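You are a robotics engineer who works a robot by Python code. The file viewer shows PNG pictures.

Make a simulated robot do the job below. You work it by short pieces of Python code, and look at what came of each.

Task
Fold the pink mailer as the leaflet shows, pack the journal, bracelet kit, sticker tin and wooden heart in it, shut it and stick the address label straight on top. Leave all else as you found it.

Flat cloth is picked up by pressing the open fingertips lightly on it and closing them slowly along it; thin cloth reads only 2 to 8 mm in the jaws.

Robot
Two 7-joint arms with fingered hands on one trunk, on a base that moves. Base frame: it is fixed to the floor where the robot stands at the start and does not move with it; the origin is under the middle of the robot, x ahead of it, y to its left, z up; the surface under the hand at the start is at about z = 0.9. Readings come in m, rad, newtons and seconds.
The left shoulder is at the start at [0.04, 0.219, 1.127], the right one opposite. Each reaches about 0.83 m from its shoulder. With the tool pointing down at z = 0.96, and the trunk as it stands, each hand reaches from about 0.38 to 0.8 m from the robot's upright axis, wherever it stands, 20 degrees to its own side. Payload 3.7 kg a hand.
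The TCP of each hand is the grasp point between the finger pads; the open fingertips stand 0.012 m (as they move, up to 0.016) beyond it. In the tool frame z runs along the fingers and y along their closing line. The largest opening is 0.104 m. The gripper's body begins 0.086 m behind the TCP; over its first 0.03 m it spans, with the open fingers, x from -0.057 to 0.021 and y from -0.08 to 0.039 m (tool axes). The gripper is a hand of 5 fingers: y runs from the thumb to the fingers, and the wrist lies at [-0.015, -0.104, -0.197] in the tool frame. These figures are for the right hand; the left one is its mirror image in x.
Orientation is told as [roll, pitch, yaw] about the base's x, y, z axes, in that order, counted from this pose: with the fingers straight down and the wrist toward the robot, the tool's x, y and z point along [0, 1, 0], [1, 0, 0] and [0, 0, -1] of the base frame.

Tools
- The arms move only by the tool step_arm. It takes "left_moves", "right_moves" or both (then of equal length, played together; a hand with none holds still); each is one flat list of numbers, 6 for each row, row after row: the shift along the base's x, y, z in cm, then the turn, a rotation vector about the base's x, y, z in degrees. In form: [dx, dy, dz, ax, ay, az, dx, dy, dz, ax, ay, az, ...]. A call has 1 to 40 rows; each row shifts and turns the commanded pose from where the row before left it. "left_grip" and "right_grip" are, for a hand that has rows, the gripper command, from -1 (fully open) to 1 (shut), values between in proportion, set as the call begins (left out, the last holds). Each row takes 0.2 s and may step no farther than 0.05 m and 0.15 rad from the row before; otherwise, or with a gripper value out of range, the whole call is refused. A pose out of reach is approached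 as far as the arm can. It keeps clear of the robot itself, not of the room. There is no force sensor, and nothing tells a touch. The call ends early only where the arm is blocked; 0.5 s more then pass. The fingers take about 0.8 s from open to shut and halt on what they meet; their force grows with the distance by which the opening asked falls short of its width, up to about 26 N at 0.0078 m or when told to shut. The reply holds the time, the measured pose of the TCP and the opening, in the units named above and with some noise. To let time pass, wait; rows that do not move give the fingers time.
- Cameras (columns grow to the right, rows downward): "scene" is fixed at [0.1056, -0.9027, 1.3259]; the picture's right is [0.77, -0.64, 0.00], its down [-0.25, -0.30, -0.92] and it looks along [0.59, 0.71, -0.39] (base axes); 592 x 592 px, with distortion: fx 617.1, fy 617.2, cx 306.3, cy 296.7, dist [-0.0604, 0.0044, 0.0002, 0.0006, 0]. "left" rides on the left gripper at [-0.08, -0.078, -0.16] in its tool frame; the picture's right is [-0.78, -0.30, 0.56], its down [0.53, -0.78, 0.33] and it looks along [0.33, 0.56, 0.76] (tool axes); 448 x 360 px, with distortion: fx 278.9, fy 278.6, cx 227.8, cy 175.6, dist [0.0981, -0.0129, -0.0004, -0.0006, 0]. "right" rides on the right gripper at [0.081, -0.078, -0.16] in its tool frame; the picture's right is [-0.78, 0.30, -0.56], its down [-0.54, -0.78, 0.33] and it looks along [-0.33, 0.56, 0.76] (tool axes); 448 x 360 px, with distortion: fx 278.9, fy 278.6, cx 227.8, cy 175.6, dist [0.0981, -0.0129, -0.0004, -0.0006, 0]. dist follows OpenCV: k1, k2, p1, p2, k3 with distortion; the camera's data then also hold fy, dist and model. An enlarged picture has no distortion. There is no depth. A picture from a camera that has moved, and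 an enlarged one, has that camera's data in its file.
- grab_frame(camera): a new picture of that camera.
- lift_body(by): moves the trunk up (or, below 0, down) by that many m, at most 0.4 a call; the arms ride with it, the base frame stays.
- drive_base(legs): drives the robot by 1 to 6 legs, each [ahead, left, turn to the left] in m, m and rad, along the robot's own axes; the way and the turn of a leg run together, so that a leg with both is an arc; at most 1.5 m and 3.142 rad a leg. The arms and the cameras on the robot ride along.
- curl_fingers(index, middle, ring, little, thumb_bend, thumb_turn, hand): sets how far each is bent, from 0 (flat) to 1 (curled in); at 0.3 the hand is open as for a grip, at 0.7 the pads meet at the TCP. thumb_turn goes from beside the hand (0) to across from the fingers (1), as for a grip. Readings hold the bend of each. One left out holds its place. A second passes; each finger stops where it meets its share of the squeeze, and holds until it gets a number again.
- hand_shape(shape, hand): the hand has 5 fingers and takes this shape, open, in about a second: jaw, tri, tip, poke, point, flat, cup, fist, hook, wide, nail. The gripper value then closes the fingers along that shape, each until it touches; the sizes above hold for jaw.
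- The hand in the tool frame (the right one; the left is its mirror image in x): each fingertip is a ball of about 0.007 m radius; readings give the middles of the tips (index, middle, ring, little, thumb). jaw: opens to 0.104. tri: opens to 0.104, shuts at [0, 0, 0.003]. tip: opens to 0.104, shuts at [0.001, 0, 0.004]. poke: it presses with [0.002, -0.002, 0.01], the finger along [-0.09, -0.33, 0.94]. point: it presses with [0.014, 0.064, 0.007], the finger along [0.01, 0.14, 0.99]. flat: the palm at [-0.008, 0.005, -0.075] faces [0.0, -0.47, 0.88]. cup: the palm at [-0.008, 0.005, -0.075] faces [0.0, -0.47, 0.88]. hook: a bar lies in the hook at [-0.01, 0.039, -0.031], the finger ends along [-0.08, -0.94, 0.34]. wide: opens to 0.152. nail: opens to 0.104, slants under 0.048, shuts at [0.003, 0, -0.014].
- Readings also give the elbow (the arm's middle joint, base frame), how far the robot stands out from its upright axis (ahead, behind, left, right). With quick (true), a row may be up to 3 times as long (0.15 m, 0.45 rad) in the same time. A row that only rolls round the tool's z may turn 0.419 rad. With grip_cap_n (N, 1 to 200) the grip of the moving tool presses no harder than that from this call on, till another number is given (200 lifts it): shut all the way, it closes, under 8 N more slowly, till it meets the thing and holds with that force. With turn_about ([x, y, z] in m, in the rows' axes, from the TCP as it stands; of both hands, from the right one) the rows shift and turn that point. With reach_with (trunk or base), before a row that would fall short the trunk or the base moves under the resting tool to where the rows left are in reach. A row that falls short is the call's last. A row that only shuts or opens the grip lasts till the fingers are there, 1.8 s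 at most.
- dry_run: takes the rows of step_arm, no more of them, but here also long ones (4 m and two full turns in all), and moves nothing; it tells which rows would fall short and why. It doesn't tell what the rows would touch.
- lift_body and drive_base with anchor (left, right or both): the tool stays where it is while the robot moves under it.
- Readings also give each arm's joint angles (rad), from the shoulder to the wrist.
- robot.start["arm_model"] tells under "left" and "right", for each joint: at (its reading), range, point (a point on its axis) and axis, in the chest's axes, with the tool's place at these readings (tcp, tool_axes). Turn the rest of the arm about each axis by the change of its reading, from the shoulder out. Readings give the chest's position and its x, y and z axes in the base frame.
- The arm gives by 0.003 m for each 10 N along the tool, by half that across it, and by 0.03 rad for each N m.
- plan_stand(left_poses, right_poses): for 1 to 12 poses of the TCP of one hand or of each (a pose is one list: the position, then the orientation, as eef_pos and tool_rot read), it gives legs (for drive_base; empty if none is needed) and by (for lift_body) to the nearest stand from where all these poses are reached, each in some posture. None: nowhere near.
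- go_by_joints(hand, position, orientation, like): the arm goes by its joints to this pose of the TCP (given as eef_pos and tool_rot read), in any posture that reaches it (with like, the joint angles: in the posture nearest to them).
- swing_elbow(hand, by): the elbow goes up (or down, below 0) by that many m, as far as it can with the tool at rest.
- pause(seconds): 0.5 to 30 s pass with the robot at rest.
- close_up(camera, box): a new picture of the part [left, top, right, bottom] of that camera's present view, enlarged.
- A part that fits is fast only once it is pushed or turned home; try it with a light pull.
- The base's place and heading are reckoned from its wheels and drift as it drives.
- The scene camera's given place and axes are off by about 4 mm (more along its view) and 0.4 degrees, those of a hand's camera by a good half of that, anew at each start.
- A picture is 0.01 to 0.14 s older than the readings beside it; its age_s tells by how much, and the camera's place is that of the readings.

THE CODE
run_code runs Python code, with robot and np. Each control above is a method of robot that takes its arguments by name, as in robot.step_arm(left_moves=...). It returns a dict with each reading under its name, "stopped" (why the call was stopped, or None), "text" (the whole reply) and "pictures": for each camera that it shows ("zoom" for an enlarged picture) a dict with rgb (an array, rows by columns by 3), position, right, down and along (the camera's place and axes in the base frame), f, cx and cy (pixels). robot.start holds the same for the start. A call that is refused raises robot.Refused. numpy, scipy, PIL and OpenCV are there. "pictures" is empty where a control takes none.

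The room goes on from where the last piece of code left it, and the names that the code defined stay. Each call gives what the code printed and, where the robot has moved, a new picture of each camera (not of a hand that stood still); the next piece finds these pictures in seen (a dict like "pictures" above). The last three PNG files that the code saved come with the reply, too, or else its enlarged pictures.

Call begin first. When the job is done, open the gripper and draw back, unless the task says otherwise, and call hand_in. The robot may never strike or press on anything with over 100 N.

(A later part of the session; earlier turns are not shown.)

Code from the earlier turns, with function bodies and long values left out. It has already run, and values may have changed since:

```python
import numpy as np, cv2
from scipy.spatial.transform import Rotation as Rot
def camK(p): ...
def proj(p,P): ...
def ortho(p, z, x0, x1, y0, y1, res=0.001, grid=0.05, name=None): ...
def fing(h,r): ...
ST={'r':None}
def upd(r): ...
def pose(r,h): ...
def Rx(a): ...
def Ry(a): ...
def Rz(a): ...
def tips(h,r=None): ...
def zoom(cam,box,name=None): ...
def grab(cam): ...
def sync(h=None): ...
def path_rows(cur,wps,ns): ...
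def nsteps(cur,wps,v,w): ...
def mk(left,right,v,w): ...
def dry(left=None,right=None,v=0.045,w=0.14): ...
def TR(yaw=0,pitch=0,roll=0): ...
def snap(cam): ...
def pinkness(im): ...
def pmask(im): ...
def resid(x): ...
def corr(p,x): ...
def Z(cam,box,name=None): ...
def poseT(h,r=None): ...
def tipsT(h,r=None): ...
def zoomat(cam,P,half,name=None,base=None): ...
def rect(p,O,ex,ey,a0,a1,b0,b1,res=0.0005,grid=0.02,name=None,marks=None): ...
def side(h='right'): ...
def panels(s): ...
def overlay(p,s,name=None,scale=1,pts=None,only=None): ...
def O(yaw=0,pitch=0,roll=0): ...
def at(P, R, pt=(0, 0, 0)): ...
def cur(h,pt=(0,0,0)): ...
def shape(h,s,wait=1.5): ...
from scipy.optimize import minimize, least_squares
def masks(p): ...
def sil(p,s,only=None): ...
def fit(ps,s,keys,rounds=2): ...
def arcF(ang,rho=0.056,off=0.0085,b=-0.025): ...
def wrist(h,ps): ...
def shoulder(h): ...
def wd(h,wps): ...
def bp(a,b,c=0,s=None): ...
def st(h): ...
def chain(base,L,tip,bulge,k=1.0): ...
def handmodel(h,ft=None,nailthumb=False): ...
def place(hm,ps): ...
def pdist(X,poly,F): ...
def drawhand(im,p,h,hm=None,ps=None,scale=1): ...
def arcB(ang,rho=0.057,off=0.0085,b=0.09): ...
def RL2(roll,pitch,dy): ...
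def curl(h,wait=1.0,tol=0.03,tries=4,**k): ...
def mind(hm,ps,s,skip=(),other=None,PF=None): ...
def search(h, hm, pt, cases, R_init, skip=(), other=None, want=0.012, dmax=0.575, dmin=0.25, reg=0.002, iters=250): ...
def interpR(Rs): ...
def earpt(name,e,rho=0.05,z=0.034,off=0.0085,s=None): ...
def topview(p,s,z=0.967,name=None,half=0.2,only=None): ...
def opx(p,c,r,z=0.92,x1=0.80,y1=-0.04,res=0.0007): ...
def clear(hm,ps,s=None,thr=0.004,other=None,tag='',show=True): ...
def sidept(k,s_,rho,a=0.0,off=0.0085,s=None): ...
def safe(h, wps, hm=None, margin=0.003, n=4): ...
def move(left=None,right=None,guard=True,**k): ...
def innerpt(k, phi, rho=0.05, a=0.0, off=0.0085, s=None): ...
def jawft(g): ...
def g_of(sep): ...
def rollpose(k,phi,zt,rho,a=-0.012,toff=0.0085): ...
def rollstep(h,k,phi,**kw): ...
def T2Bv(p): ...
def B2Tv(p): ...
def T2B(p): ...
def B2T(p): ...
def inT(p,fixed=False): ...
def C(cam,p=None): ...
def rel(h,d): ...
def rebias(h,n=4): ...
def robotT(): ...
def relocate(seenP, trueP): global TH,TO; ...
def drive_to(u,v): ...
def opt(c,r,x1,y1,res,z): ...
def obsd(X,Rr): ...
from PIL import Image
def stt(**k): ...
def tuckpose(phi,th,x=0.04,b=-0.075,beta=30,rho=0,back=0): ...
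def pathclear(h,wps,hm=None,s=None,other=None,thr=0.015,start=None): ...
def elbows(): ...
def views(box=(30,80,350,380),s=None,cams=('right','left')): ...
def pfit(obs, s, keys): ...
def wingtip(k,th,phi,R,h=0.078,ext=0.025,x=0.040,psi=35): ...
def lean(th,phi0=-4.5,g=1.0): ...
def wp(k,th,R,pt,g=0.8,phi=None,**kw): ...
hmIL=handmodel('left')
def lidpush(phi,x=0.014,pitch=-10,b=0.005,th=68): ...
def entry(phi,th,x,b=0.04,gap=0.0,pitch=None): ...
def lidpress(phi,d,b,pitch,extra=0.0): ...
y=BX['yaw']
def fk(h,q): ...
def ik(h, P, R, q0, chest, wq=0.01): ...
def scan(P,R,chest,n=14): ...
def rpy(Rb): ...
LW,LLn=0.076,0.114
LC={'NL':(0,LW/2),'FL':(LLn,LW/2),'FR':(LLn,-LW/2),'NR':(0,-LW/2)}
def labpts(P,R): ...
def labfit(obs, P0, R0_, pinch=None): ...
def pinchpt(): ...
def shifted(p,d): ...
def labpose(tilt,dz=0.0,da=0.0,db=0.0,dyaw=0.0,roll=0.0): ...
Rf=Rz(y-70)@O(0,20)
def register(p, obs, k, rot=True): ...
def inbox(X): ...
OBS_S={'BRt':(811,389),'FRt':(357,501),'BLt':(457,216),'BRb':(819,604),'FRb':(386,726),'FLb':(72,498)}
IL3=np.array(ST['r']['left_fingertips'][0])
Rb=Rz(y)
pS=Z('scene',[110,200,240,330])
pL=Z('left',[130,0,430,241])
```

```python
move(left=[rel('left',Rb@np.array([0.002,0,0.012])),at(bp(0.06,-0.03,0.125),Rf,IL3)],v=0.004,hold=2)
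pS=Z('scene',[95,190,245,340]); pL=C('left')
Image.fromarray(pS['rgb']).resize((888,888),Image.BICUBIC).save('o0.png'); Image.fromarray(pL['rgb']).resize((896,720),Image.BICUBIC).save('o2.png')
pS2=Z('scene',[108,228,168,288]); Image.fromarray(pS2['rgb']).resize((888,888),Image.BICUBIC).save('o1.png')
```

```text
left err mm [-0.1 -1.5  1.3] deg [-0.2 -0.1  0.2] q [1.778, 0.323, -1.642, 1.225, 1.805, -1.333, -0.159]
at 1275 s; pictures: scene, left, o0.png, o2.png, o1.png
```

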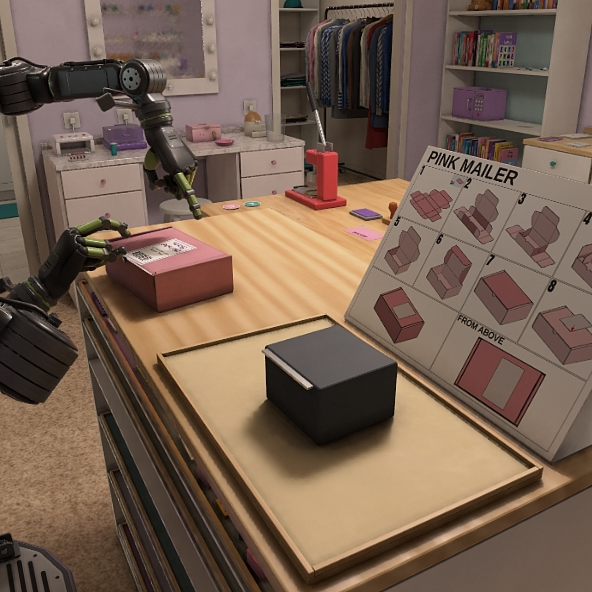

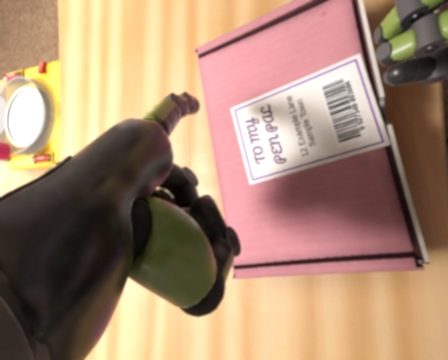

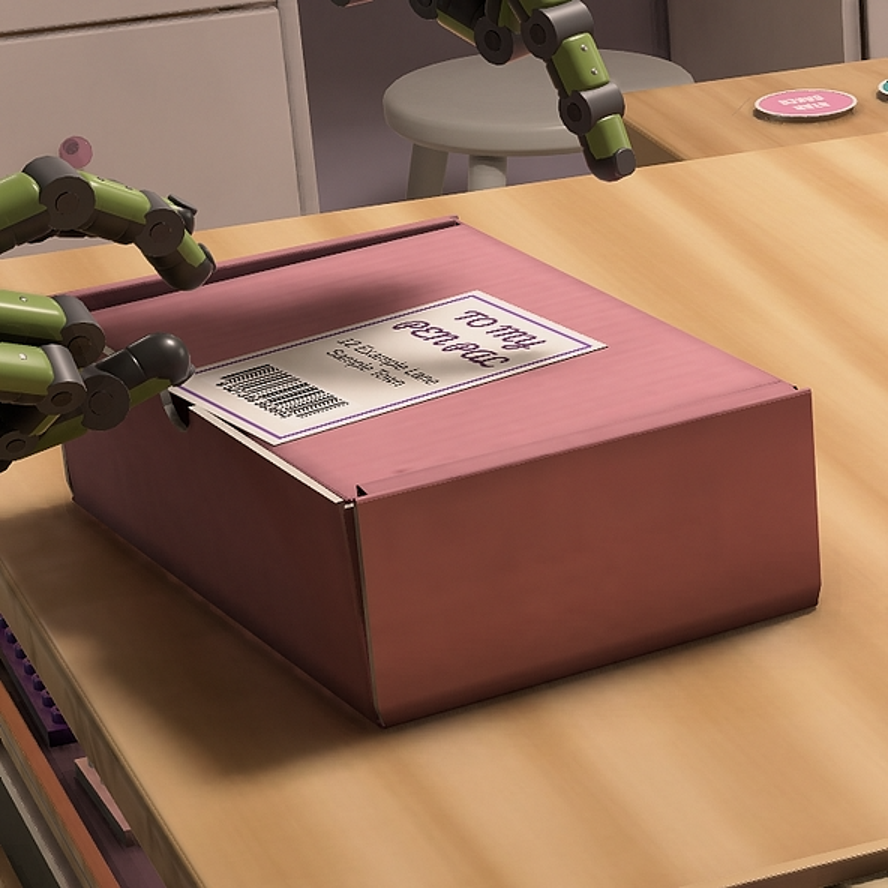

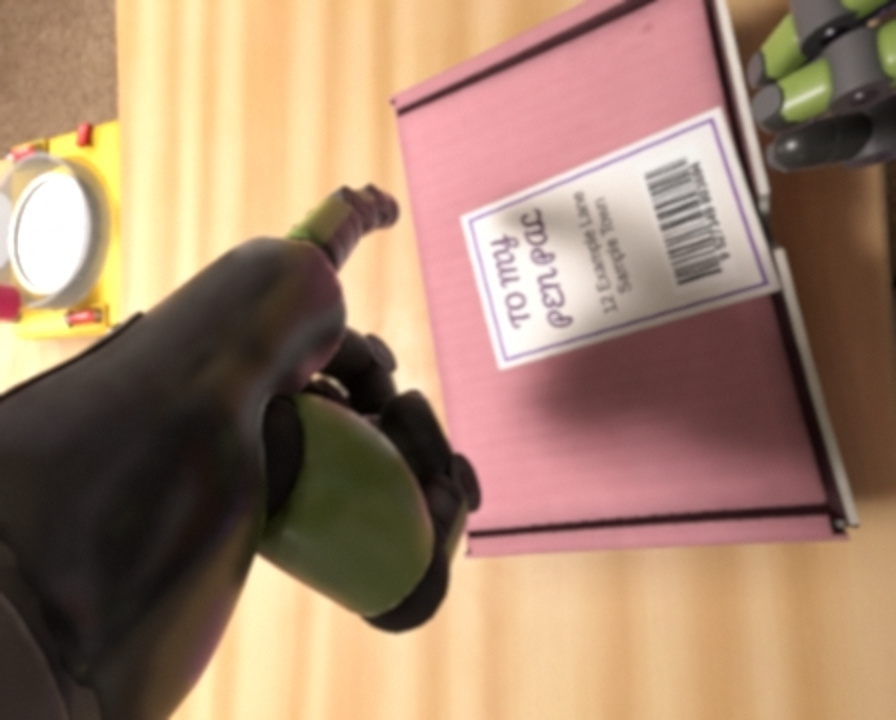

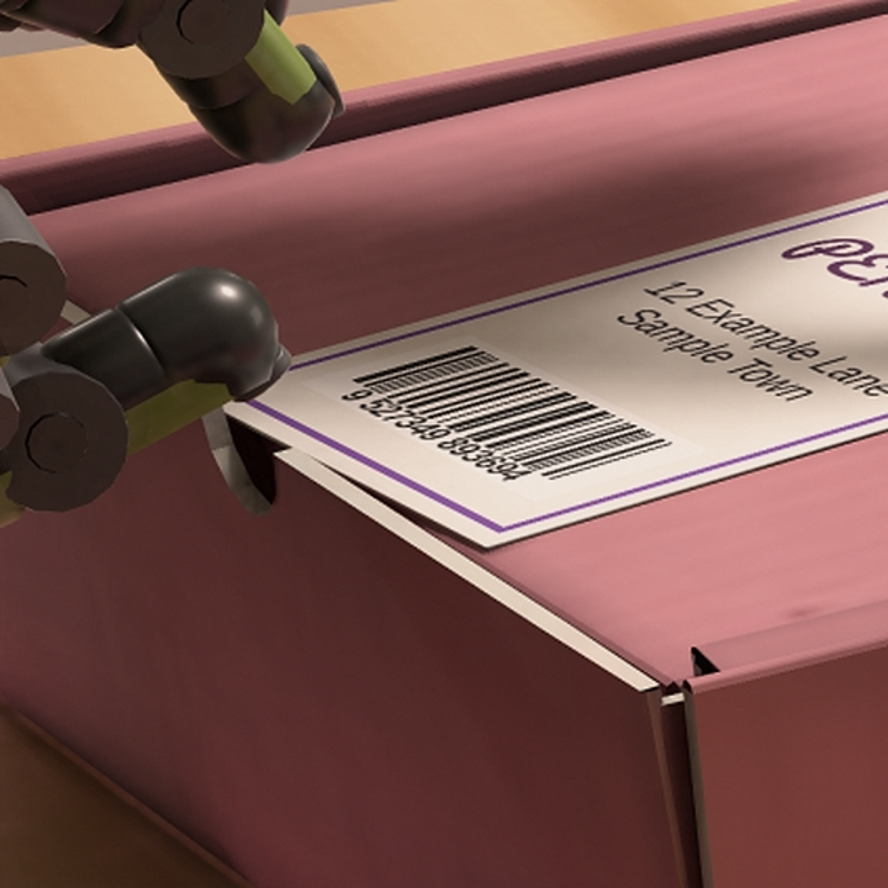

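```python
qS=register(pS,OBS_S,1.5)
qL=register(pL,{'BRt':(391,100),'BLt':(467,556),'FLt':(848,540)},2)
obs=[(qS,'NR',(269,445),1.5,1),(qS,'FL',(478,290),1.5,1),(qS,'FR',(608,346),1.5,1),(qL,'NL',(781,289),2,1),(qL,'FL',(501,369),2,1),(qL,'FR',(461,216),2,1),(qL,'NR',(720,107),2,1)]
P3,R3=labfit(obs,bp(-0.07,-0.015,0.071),Rz(y-4))
print(inbox(labpts(P3,R3)), 'yaw rel',Rot.from_matrix(R3).as_euler('ZYX',degrees=True)[0]-y)
im=rect(qL,bp(0,0,0.070),-Rz(y)[:,1],-Rz(y)[:,0],-0.135,0.135,-0.095,0.095,res=0.0003,grid=0.02,name='o0.png')
print(inbox(tipsT('left')[0]), inbox(tipsT('right')))
pR=Z('right',[140,200,240,280]); Image.fromarray(pR['rgb']).resize((896,720),Image.BICUBIC).save('o1.png')
```

```text
reg [-7.1 -7.9  4.4  0.3] [-0.2 -1.2  0.2 -1.2 -0.6 -0.7  0.5 -0.4 -1.3  0.9  1.5  2.4]
reg [-0.1 -1.8  4.1  0.3] [ 0.4  0.5 -1.2 -0.1  0.6 -0.3]
P [0.4829 0.1645 0.9686] ypr [13.6 -1.9 -0.2] res mm [ 2.7 -0.9 -0.2 -0.1 -0.2 -0.6 -0.3  0.2  0.3 -0.8  1.8 -0.2  0.9  0.7]
[[-0.0741  0.0244  0.0685]
 [ 0.0395  0.0323  0.0723]
 [ 0.0448 -0.0436  0.0725]
 [-0.0689 -0.0514  0.0688]] yaw rel 3.941143931528112
[ 0.059  -0.0311  0.1268] [[-0.0754 -0.017   0.1267]
 [-0.0787 -0.0331  0.1182]
 [-0.1522 -0.0436  0.0958]
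 [-0.1582 -0.0528  0.0932]
 [-0.083  -0.0177  0.0875]]
at 1275 s; pictures: o0.png, o1.png
```

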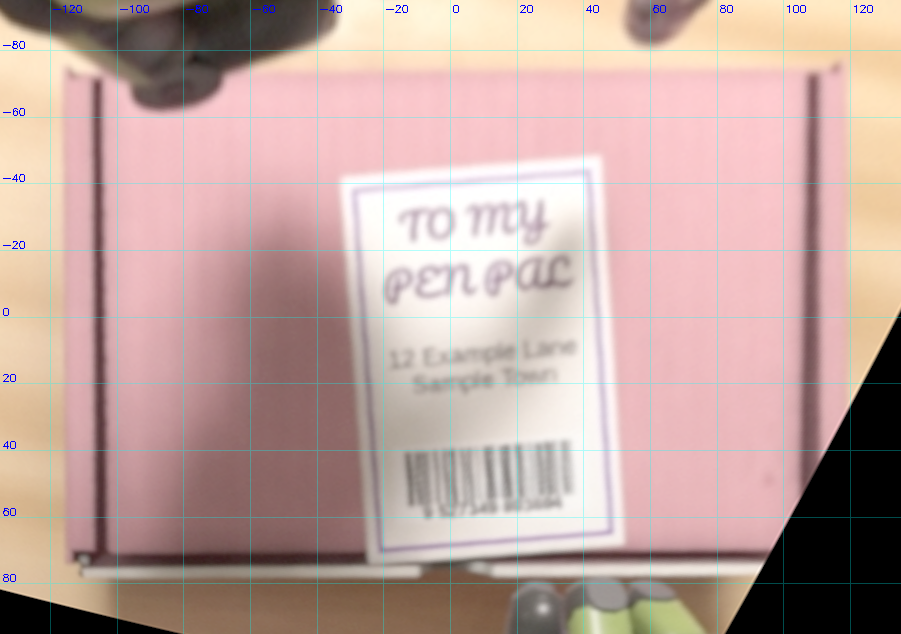

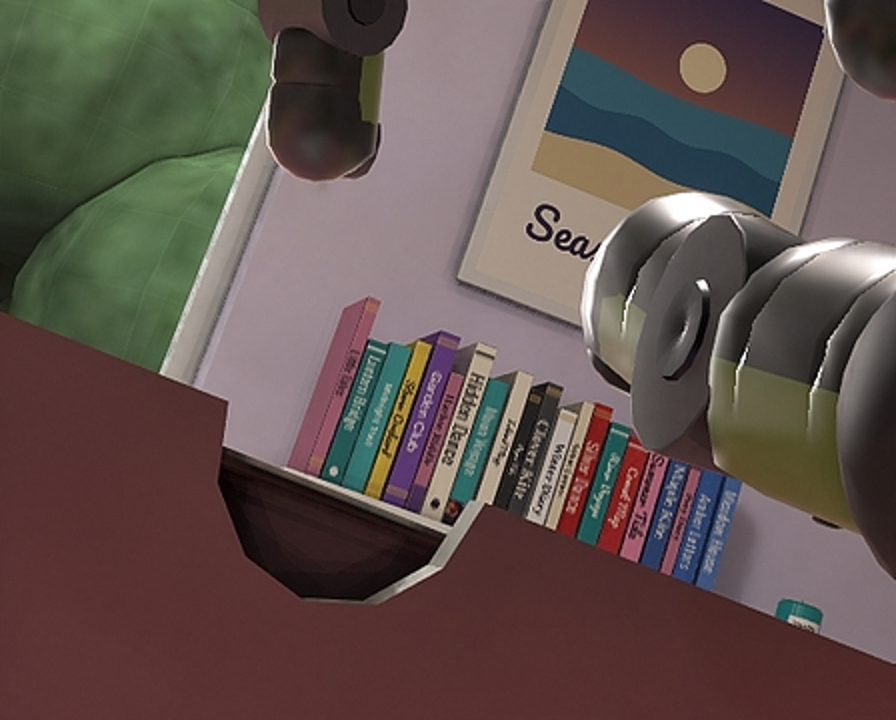

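```python
W=[rel('right',Rb@np.array([-0.01,-0.01,0.04])),at((0.47,-0.02,1.09),O(5,-80))]
move(right=W,v=0.015,w=0.06); print(elbows())
def tipavg(h='left',n=3):
    T_=[]
    for i in range(n): upd(robot.pause(seconds=0.5)); T_.append(tipsT(h)[0])
    return inbox(np.mean(T_,0))
move(left=[at(bp(-0.05,0.05,0.12),Rf,IL3),at(bp(-0.058,0.055,0.082),Rf,IL3)],v=0.01,hold=1)
rebias('left',3); IL3=np.array(ST['r']['left_fingertips'][0]); print(IL3)
for z in (0.078,0.075,0.073,0.071,0.069):
    move(left=at(bp(-0.058,0.055,z),Rf,IL3),v=0.002,quiet=True); print(z,tipavg(),ST['r']['left_fingertips'][0])
Z('scene',[100,215,170,285],'o0.png')
```

```text
right err mm [0.3 1.8 1.3] deg [ 0.1  0.1 -0.2] q [1.072, 1.304, -1.777, 2.471, 1.934, 1.4, -1.134]
{'left': [0.37, 0.512, 1.232], 'right': [0.165, -0.313, 1.121]}
left err mm [-0.7 -0.7 -0.6] deg [-0.2 -0.2  0.3] q [1.812, 0.724, -1.735, 1.943, 1.691, -1.204, 0.152]
[-0.0122  0.0954 -0.0255]
0.078 [-0.0576  0.0556  0.0793] [-0.0122, 0.0954, -0.0255]
0.075 [-0.058   0.054   0.0764] [-0.0122, 0.0954, -0.0255]
0.073 [-0.0578  0.0539  0.0742] [-0.0122, 0.0954, -0.0255]
0.071 [-0.0571  0.0509  0.0727] [-0.0122, 0.1012, -0.0318]
0.069 [-0.0572  0.0531  0.071 ] [-0.0123, 0.0981, -0.0284]
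at 1296 s; pictures: scene, right, left, o0.png
```

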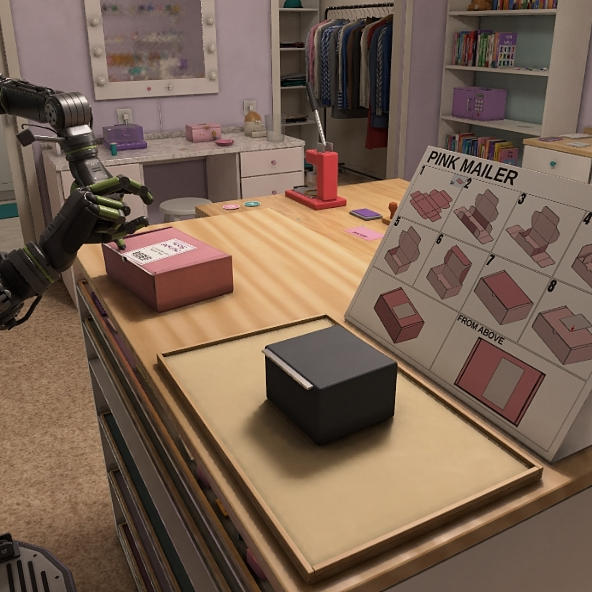

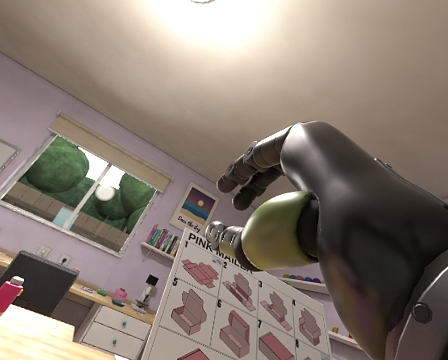

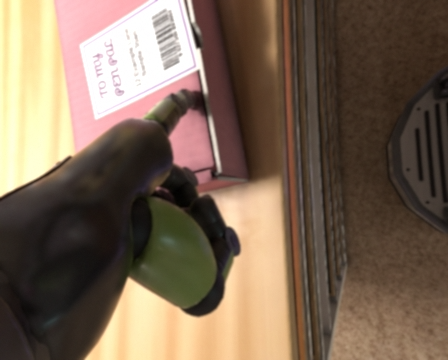

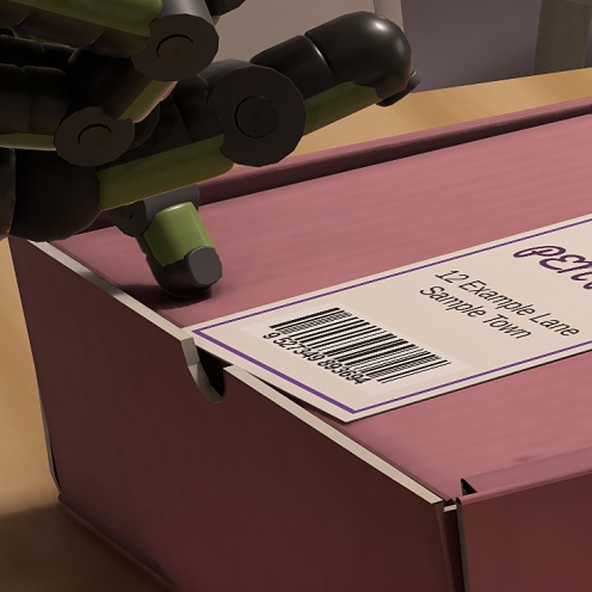

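```python
move(left=at(bp(-0.058,0.055,0.09),Rf,IL3),v=0.006,quiet=True)
move(right=at((0.46,-0.08,1.24),O(5,-70)),v=0.02,w=0.06); print(elbows())
W=[at(bp(-0.092,0.01,0.09),Rf,IL3),at(bp(-0.090,0.001,0.0715),Rf,IL3)]
pathclear('left',W,hm=hmIL,thr=0.008)
move(left=W,v=0.005,hold=2); print(tipavg(),ST['r']['left_fingertips'][0])
def look(n0='o0.png',n1='o1.png'):
    pS=Z('scene',[105,215,205,315]); pL=Z('left',[60,10,260,171])
    Image.fromarray(pS['rgb']).resize((888,888),Image.BICUBIC).save(n0); Image.fromarray(pL['rgb']).resize((896,720),Image.BICUBIC).save(n1); return pS,pL
pS,pL=look()
```

```text
right hand would fall short: row 2, 3, 4, 5, 6, 7, 8, 9 (row 2: joint 4 at its end (1 is at the shoulder); short by 0.018 m and 0.017 rad; the last pose is in reach with the trunk moved by -0.1 m; with reach_with the robot looks for a place from which the rows are in reach)
right fingertips at the last pose, as now bent (base frame): [[0.454, -0.153, 1.269], [0.448, -0.169, 1.263], [0.371, -0.176, 1.259], [0.365, -0.186, 1.259], [0.437, -0.156, 1.233]]
Traceback (most recent call last):
  File "code195", line 3, in <module>
    move(right=at((0.46,-0.08,1.24),O(5,-70)),v=0.02,w=0.06); print(elbows())
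    ~~~~^^^^^^^^^^^^^^^^^^^^^^^^^^^^^^^^^^^^^^^^^^^^^^^^^^^^
RuntimeError: not in reach
at 1297 s; pictures: scene, left
```

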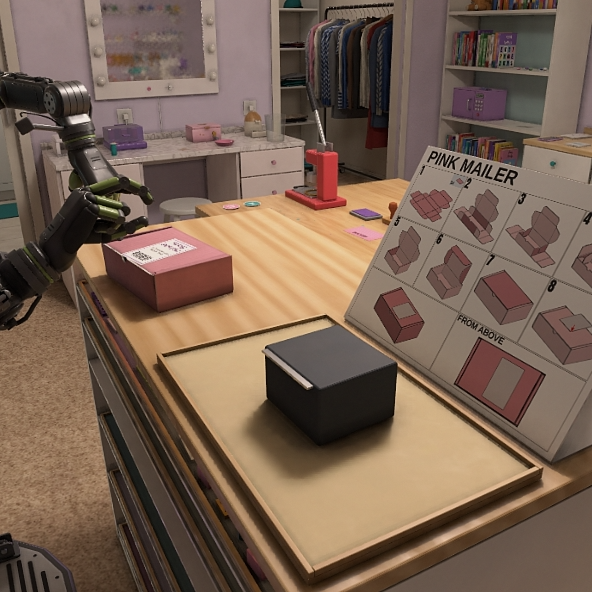

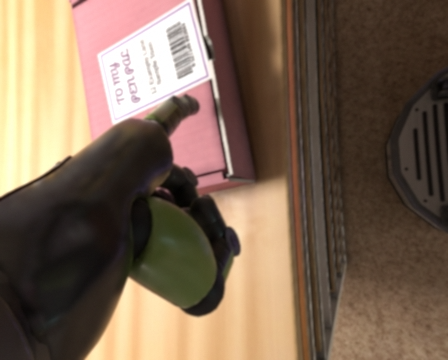

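```python
move(right=[at((0.47,-0.15,1.07),O(5,-84)),at((0.44,-0.30,1.04),O(4,-86))],v=0.02,w=0.06); print(elbows())
W=[at(bp(-0.092,0.01,0.09),Rf,IL3),at(bp(-0.090,0.001,0.0715),Rf,IL3)]
pathclear('left',W,hm=hmIL,thr=0.008)
move(left=W,v=0.005,hold=2); print(tipavg(),ST['r']['left_fingertips'][0])
def look(n0='o0.png',n1='o1.png'):
    pS=Z('scene',[105,215,205,315]); pL=Z('left',[60,10,260,171])
    Image.fromarray(pS['rgb']).resize((888,888),Image.BICUBIC).save(n0); Image.fromarray(pL['rgb']).resize((896,720),Image.BICUBIC).save(n1); return pS,pL
pS,pL=look()
```

```text
right err mm [1.3 0.6 0.7] deg [-0.1  0.1 -0. ] q [0.92, 1.717, -1.815, 1.78, 1.487, 1.463, -0.03]
{'left': [0.313, 0.623, 1.228], 'right': [0.052, -0.326, 1.178]}
left 0 
left 1 indexT/F:4
left err mm [-0.7 -0.9  0.9] deg [ 0.2  0.1 -0.2] q [1.796, 0.567, -1.716, 1.963, 1.642, -1.199, 0.33]
[-0.0895  0.0004  0.0702] [-0.0106, 0.0964, -0.0238]
at 1306 s; pictures: scene, right, left, o0.png, o1.png
```

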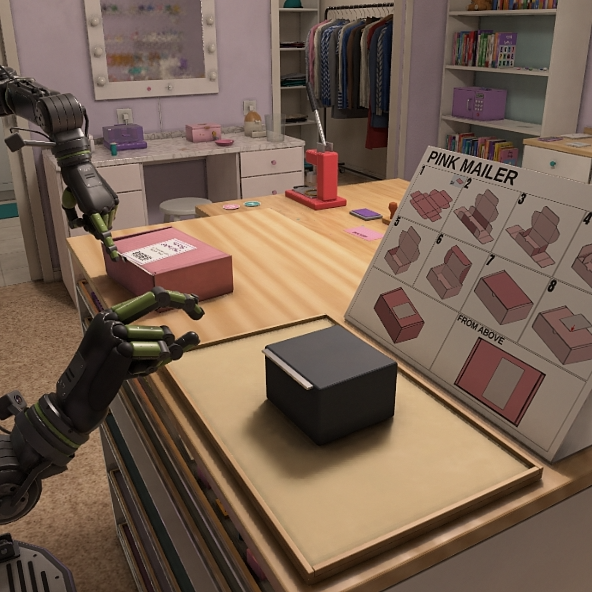

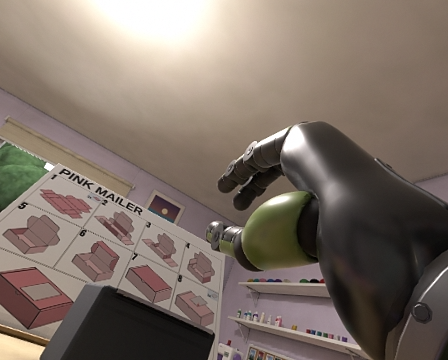

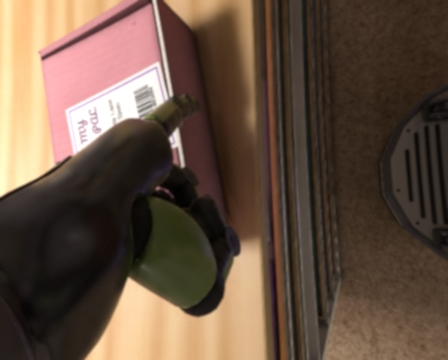

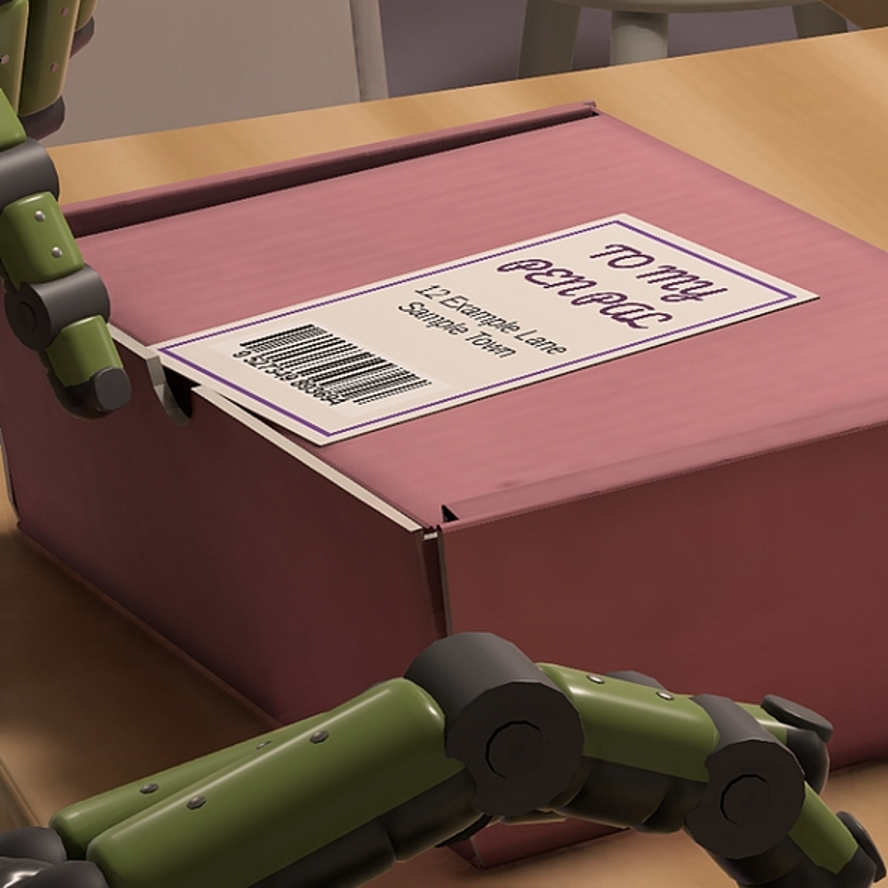

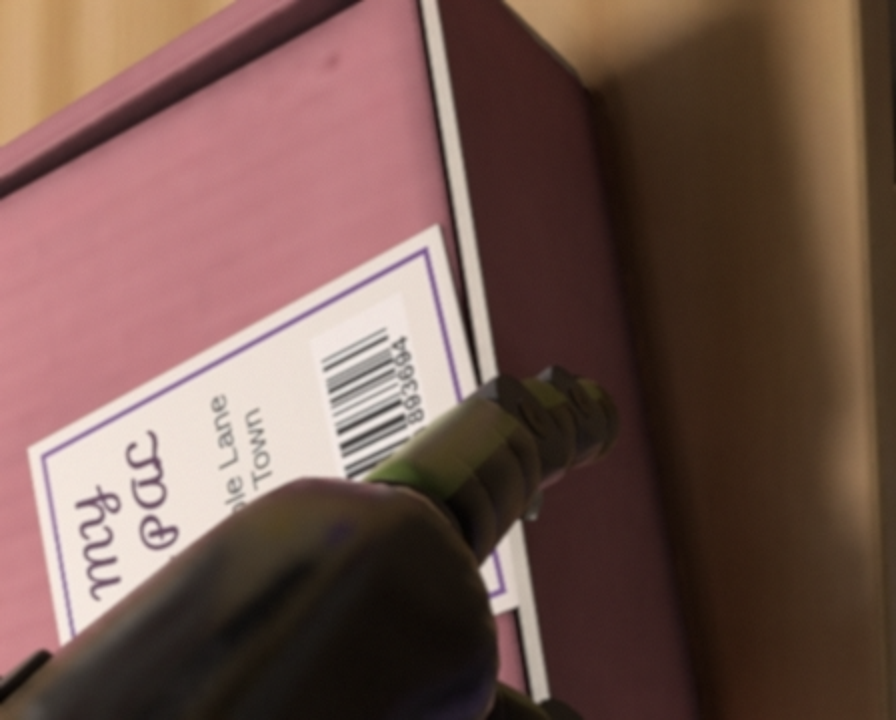

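```python
move(left=at(bp(-0.0725,0.001,0.0715),Rf,IL3),v=0.001,hold=2); print(tipavg(),ST['r']['left_fingertips'][0])
pS,pL=look()
```

```text
left err mm [-0.1 -0.9  1.5] deg [ 0.2  0.1 -0.2] q [1.803, 0.56, -1.73, 1.899, 1.669, -1.19, 0.267]
[-0.0714  0.0004  0.0707] [-0.0106, 0.0964, -0.0238]
at 1311 s; pictures: scene, left, o0.png, o1.png
```

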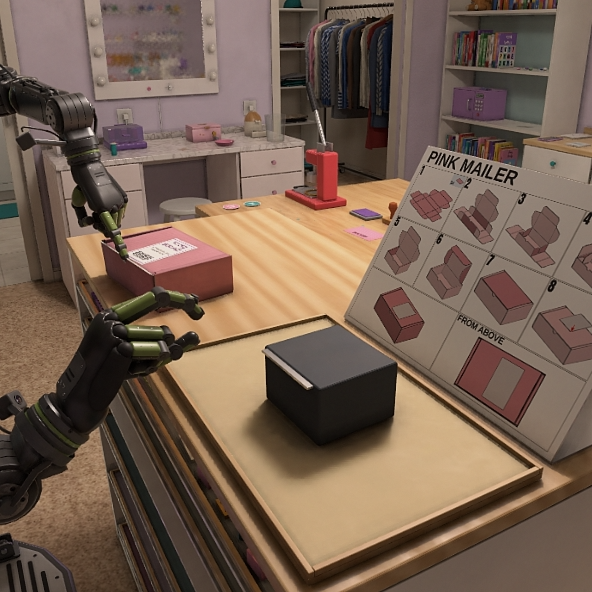

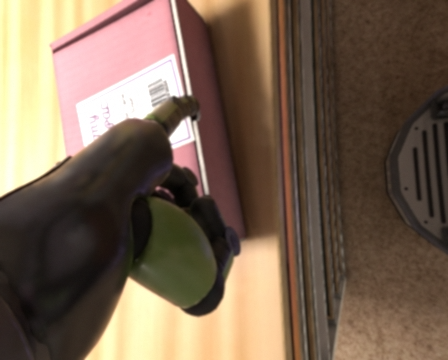

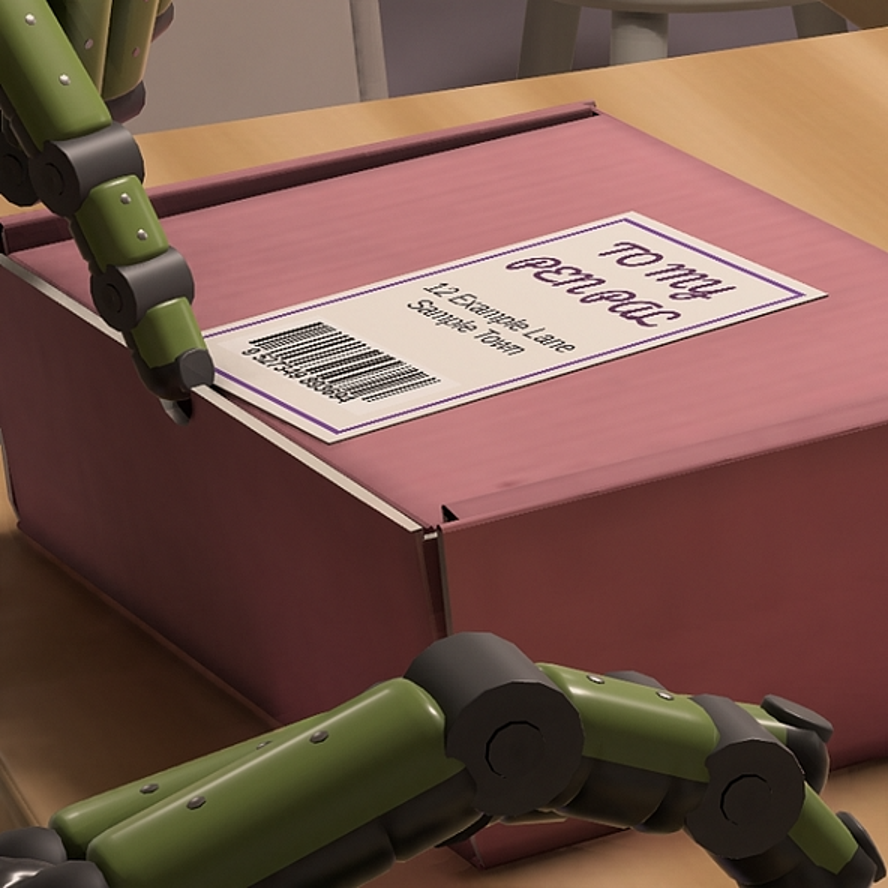

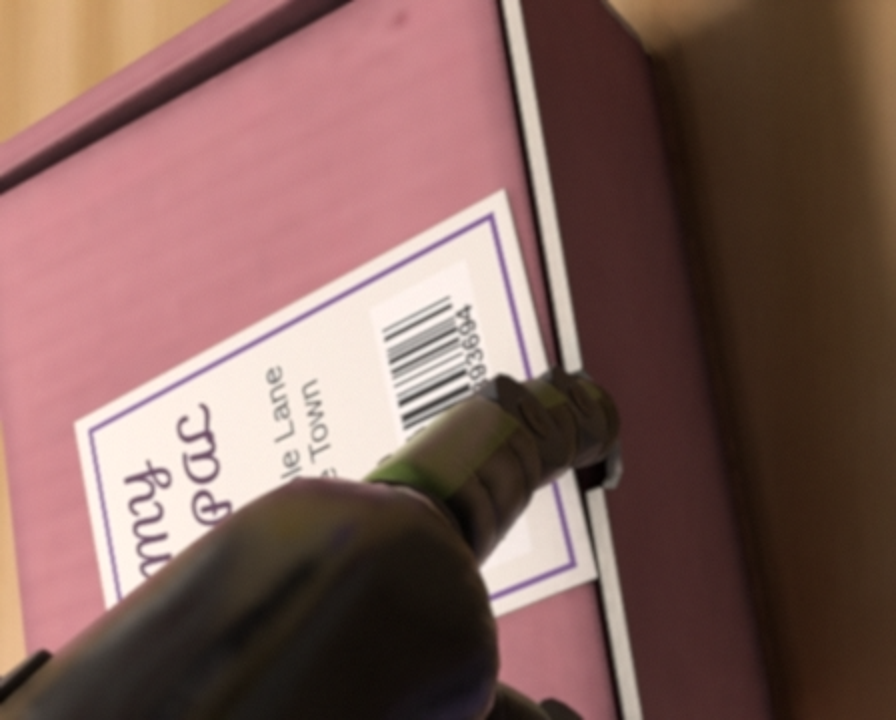

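```python
H27='''
def labS(pS,px,k=1.5):
    # the label's corners on the lid's plane, from the registered scene camera
    q=dict(pS); c=bp(0,0,0); Q=Rz(0.3); q['position']=c+Q@(np.array(pS['position'])-c)+np.array([-7.1,-7.9,4.4])*0.001
    for n in ('right','down','along'): q[n]=Q@np.array(pS[n])
    def res(x):
        r=[]
        for cn,p_ in px.items():
            X=Rz(x[2])@np.array([LC[cn][0]-LLn/2,LC[cn][1],0])+[x[0]*0.001,x[1]*0.001,0]
            r+=list((proj(q,bp(X[0],X[1],0.0710+0.033*X[0]+x[3]*0.001))[0]+0.5)*k-0.5-np.array(p_))
        return np.r_[r,(x[3]-ZF)*20]
    o=least_squares(res,np.zeros(4)); print('label a,b mm, yaw, dz',np.round(o.x,1),np.round(o.fun,0)); return o.x
ZF=0
'''
open('helpers27.py','w').write(H27); exec(H27)
labS(pS,{'NR':(327,443),'FL':(633,211),'FR':(829,295)})
labS(pS,{'NR':(319,445),'FL':(624,213),'FR':(819,297)})
move(left=[at(bp(-0.069,0.001,0.072),Rf,IL3),at(bp(-0.065,0.001,0.0715),Rf,IL3)],v=0.0008,hold=2); print(tipavg(),ST['r']['left_fingertips'][0])
pS,pL=look()
```

```text
label a,b mm, yaw, dz [-13.9 -10.9   3.3   0. ] [ 2. -2.  1.  2. -3.  1.  0.]
label a,b mm, yaw, dz [-15.8 -10.7   3.5   0. ] [ 1. -1.  1.  2. -2.  0.  0.]
left err mm [1.4 1.1 0.7] deg [-0.   0.  -0.2] q [1.794, 0.562, -1.726, 1.868, 1.674, -1.192, 0.232]
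[-0.0639 -0.0003  0.0721] [-0.0108, 0.0952, -0.0242]
at 1316 s; pictures: scene, left, o0.png, o1.png
```

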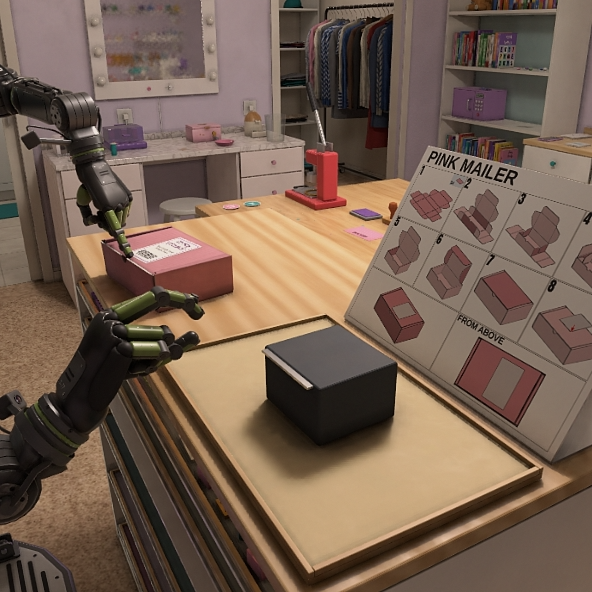

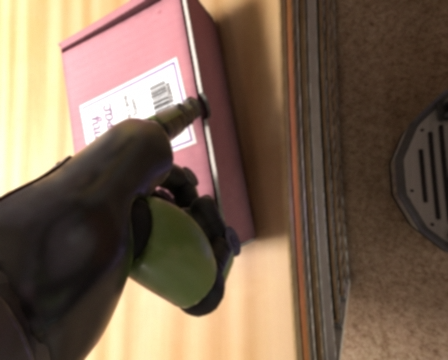

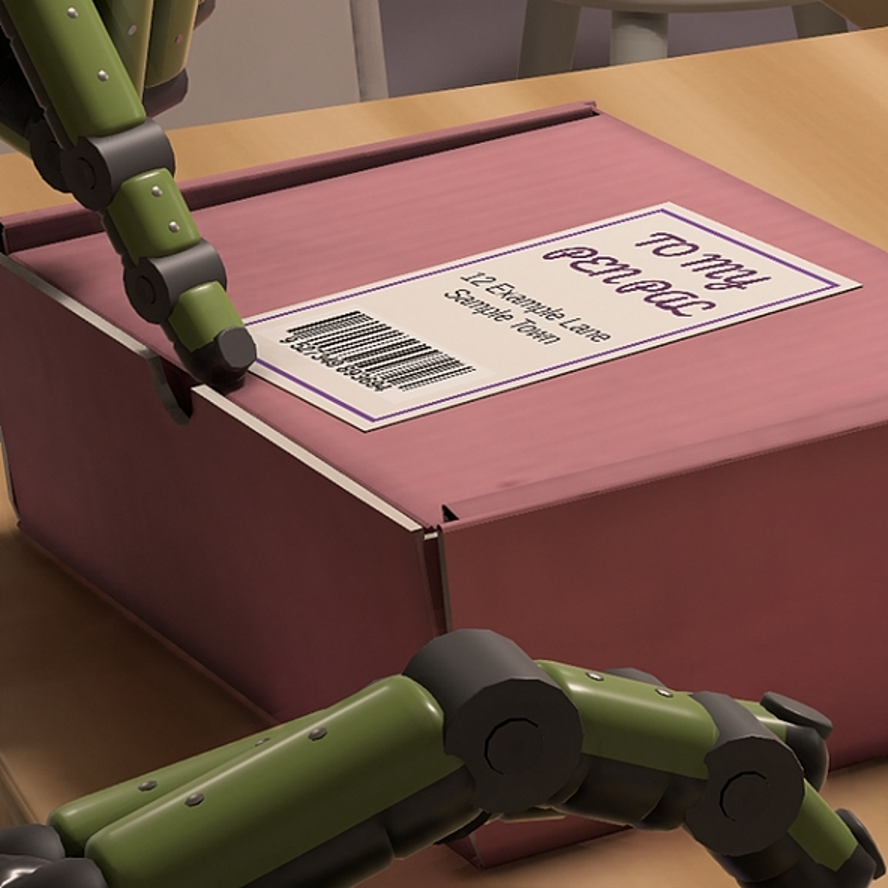

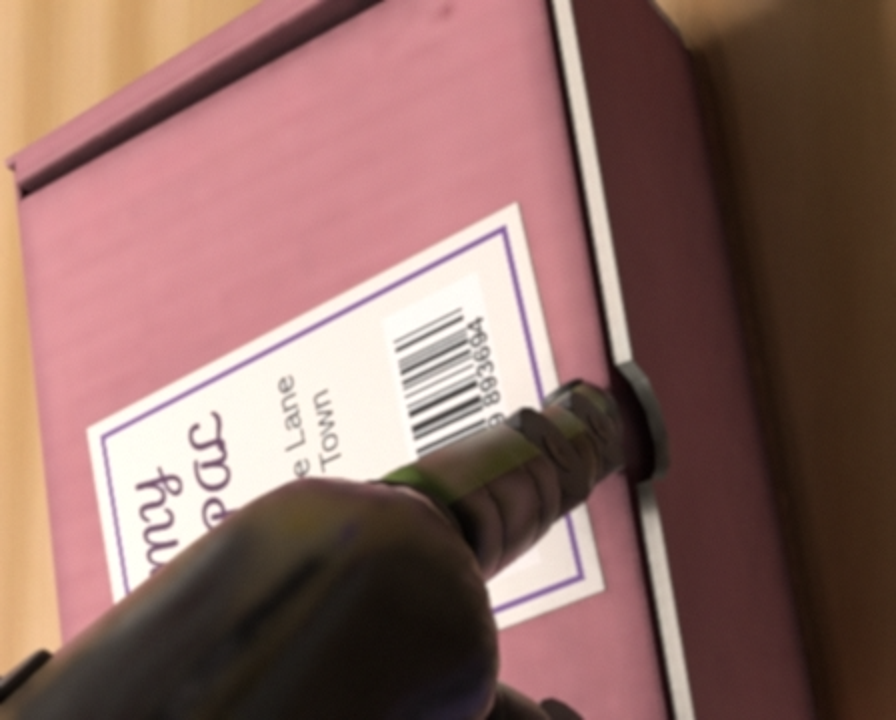

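```python
x=labS(pS,{'NR':(365,432),'FL':(669,202),'FR':(863,286)})
rest=(0.0-x[0]*0.001); print(rest)
move(left=at(bp(-0.065+rest,0.001,0.0717),Rf,IL3),v=0.0008,hold=2); print(tipavg(),ST['r']['left_fingertips'][0])
P,R=cur('left',IL3)
move(left=[at(P+Rb@np.array([-0.003,0,0.002]),R,IL3),at(P+Rb@np.array([-0.004,0,0.02]),R,IL3),at(bp(0.05,-0.01,0.125),Rf,IL3)],v=0.005,hold=2)
pS=Z('scene',[105,215,205,315]); pL=C('left')
Image.fromarray(pS['rgb']).resize((888,888),Image.BICUBIC).save('o0.png'); Image.fromarray(pL['rgb']).resize((896,720),Image.BICUBIC).save('o1.png')
```

```text
label a,b mm, yaw, dz [ -5.5 -10.7   3.    0. ] [ 1. -2.  1.  2. -2.  1.  0.]
0.00547605241900269
left err mm [ 1.1  0.2 -0.1] deg [-0.3 -0.1 -0.4] q [1.789, 0.56, -1.723, 1.848, 1.677, -1.19, 0.213]
[-0.0594  0.0008  0.0717] [-0.0114, 0.0952, -0.0229]
left err mm [-0.3  0.3  0.3] deg [ 0.2  0.  -0.4] q [1.796, 0.393, -1.651, 1.306, 1.815, -1.339, -0.159]
at 1326 s; pictures: scene, left, o0.png, o1.png
```

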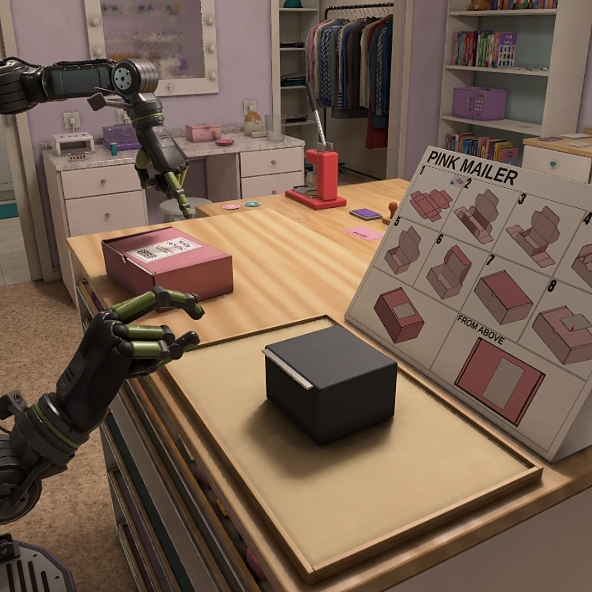

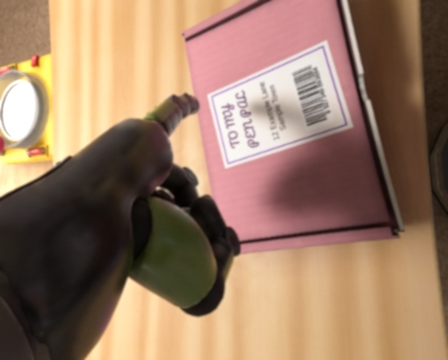

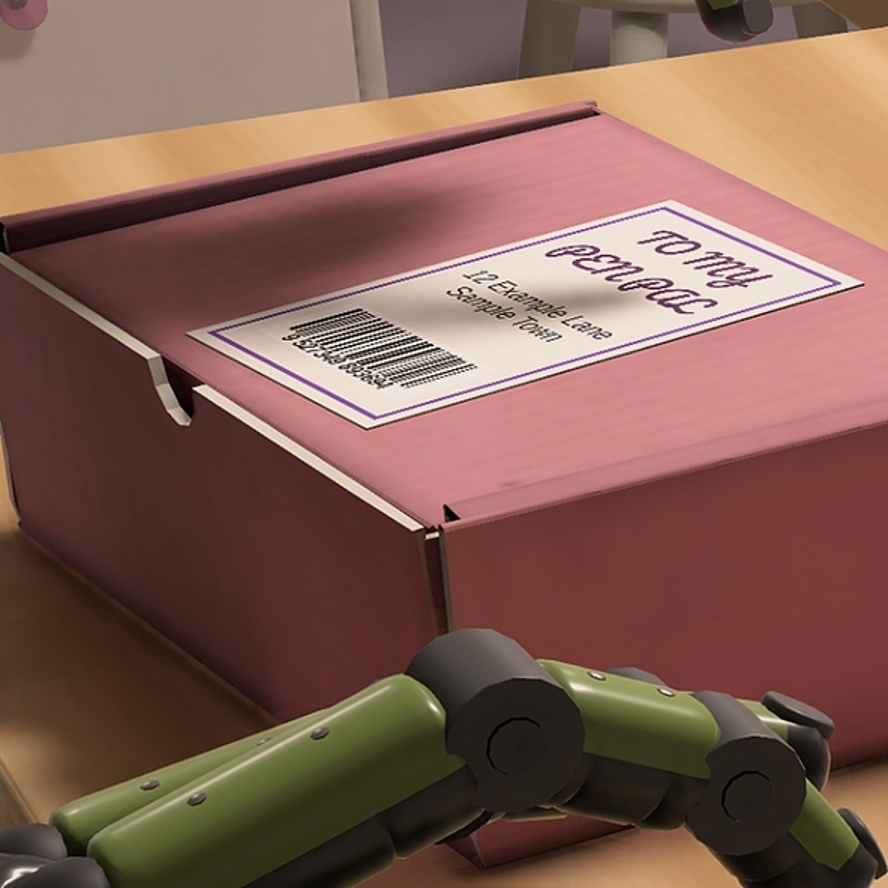

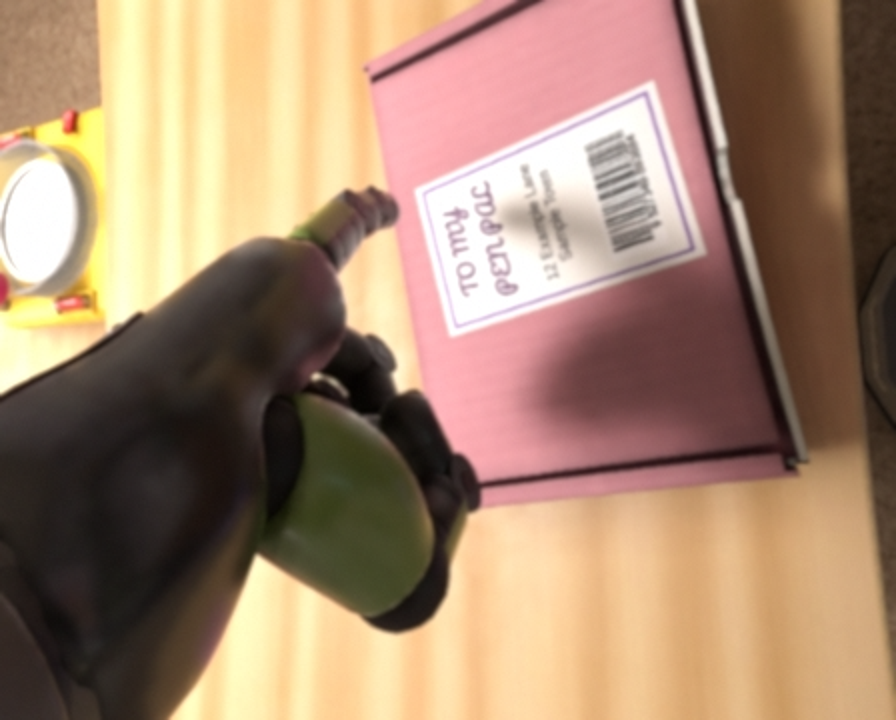

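```python
import inspect
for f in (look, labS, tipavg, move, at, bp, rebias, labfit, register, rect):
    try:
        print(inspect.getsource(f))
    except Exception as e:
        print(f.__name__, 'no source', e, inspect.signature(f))
pS,pL=look()
print(tipavg())
```

```text
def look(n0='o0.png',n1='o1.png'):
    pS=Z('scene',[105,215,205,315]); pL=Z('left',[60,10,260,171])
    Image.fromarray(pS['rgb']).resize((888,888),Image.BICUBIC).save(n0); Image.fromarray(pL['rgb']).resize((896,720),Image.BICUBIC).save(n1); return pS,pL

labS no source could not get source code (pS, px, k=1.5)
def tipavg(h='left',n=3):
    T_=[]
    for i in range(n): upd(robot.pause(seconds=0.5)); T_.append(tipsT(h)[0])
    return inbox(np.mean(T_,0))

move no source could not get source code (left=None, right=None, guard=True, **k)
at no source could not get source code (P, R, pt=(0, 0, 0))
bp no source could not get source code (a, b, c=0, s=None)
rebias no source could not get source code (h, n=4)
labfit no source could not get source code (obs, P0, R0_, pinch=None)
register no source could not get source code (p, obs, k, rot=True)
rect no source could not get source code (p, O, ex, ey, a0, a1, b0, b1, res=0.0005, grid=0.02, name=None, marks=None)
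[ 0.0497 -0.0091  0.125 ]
at 1328 s; pictures: scene, o0.png, o1.png
```

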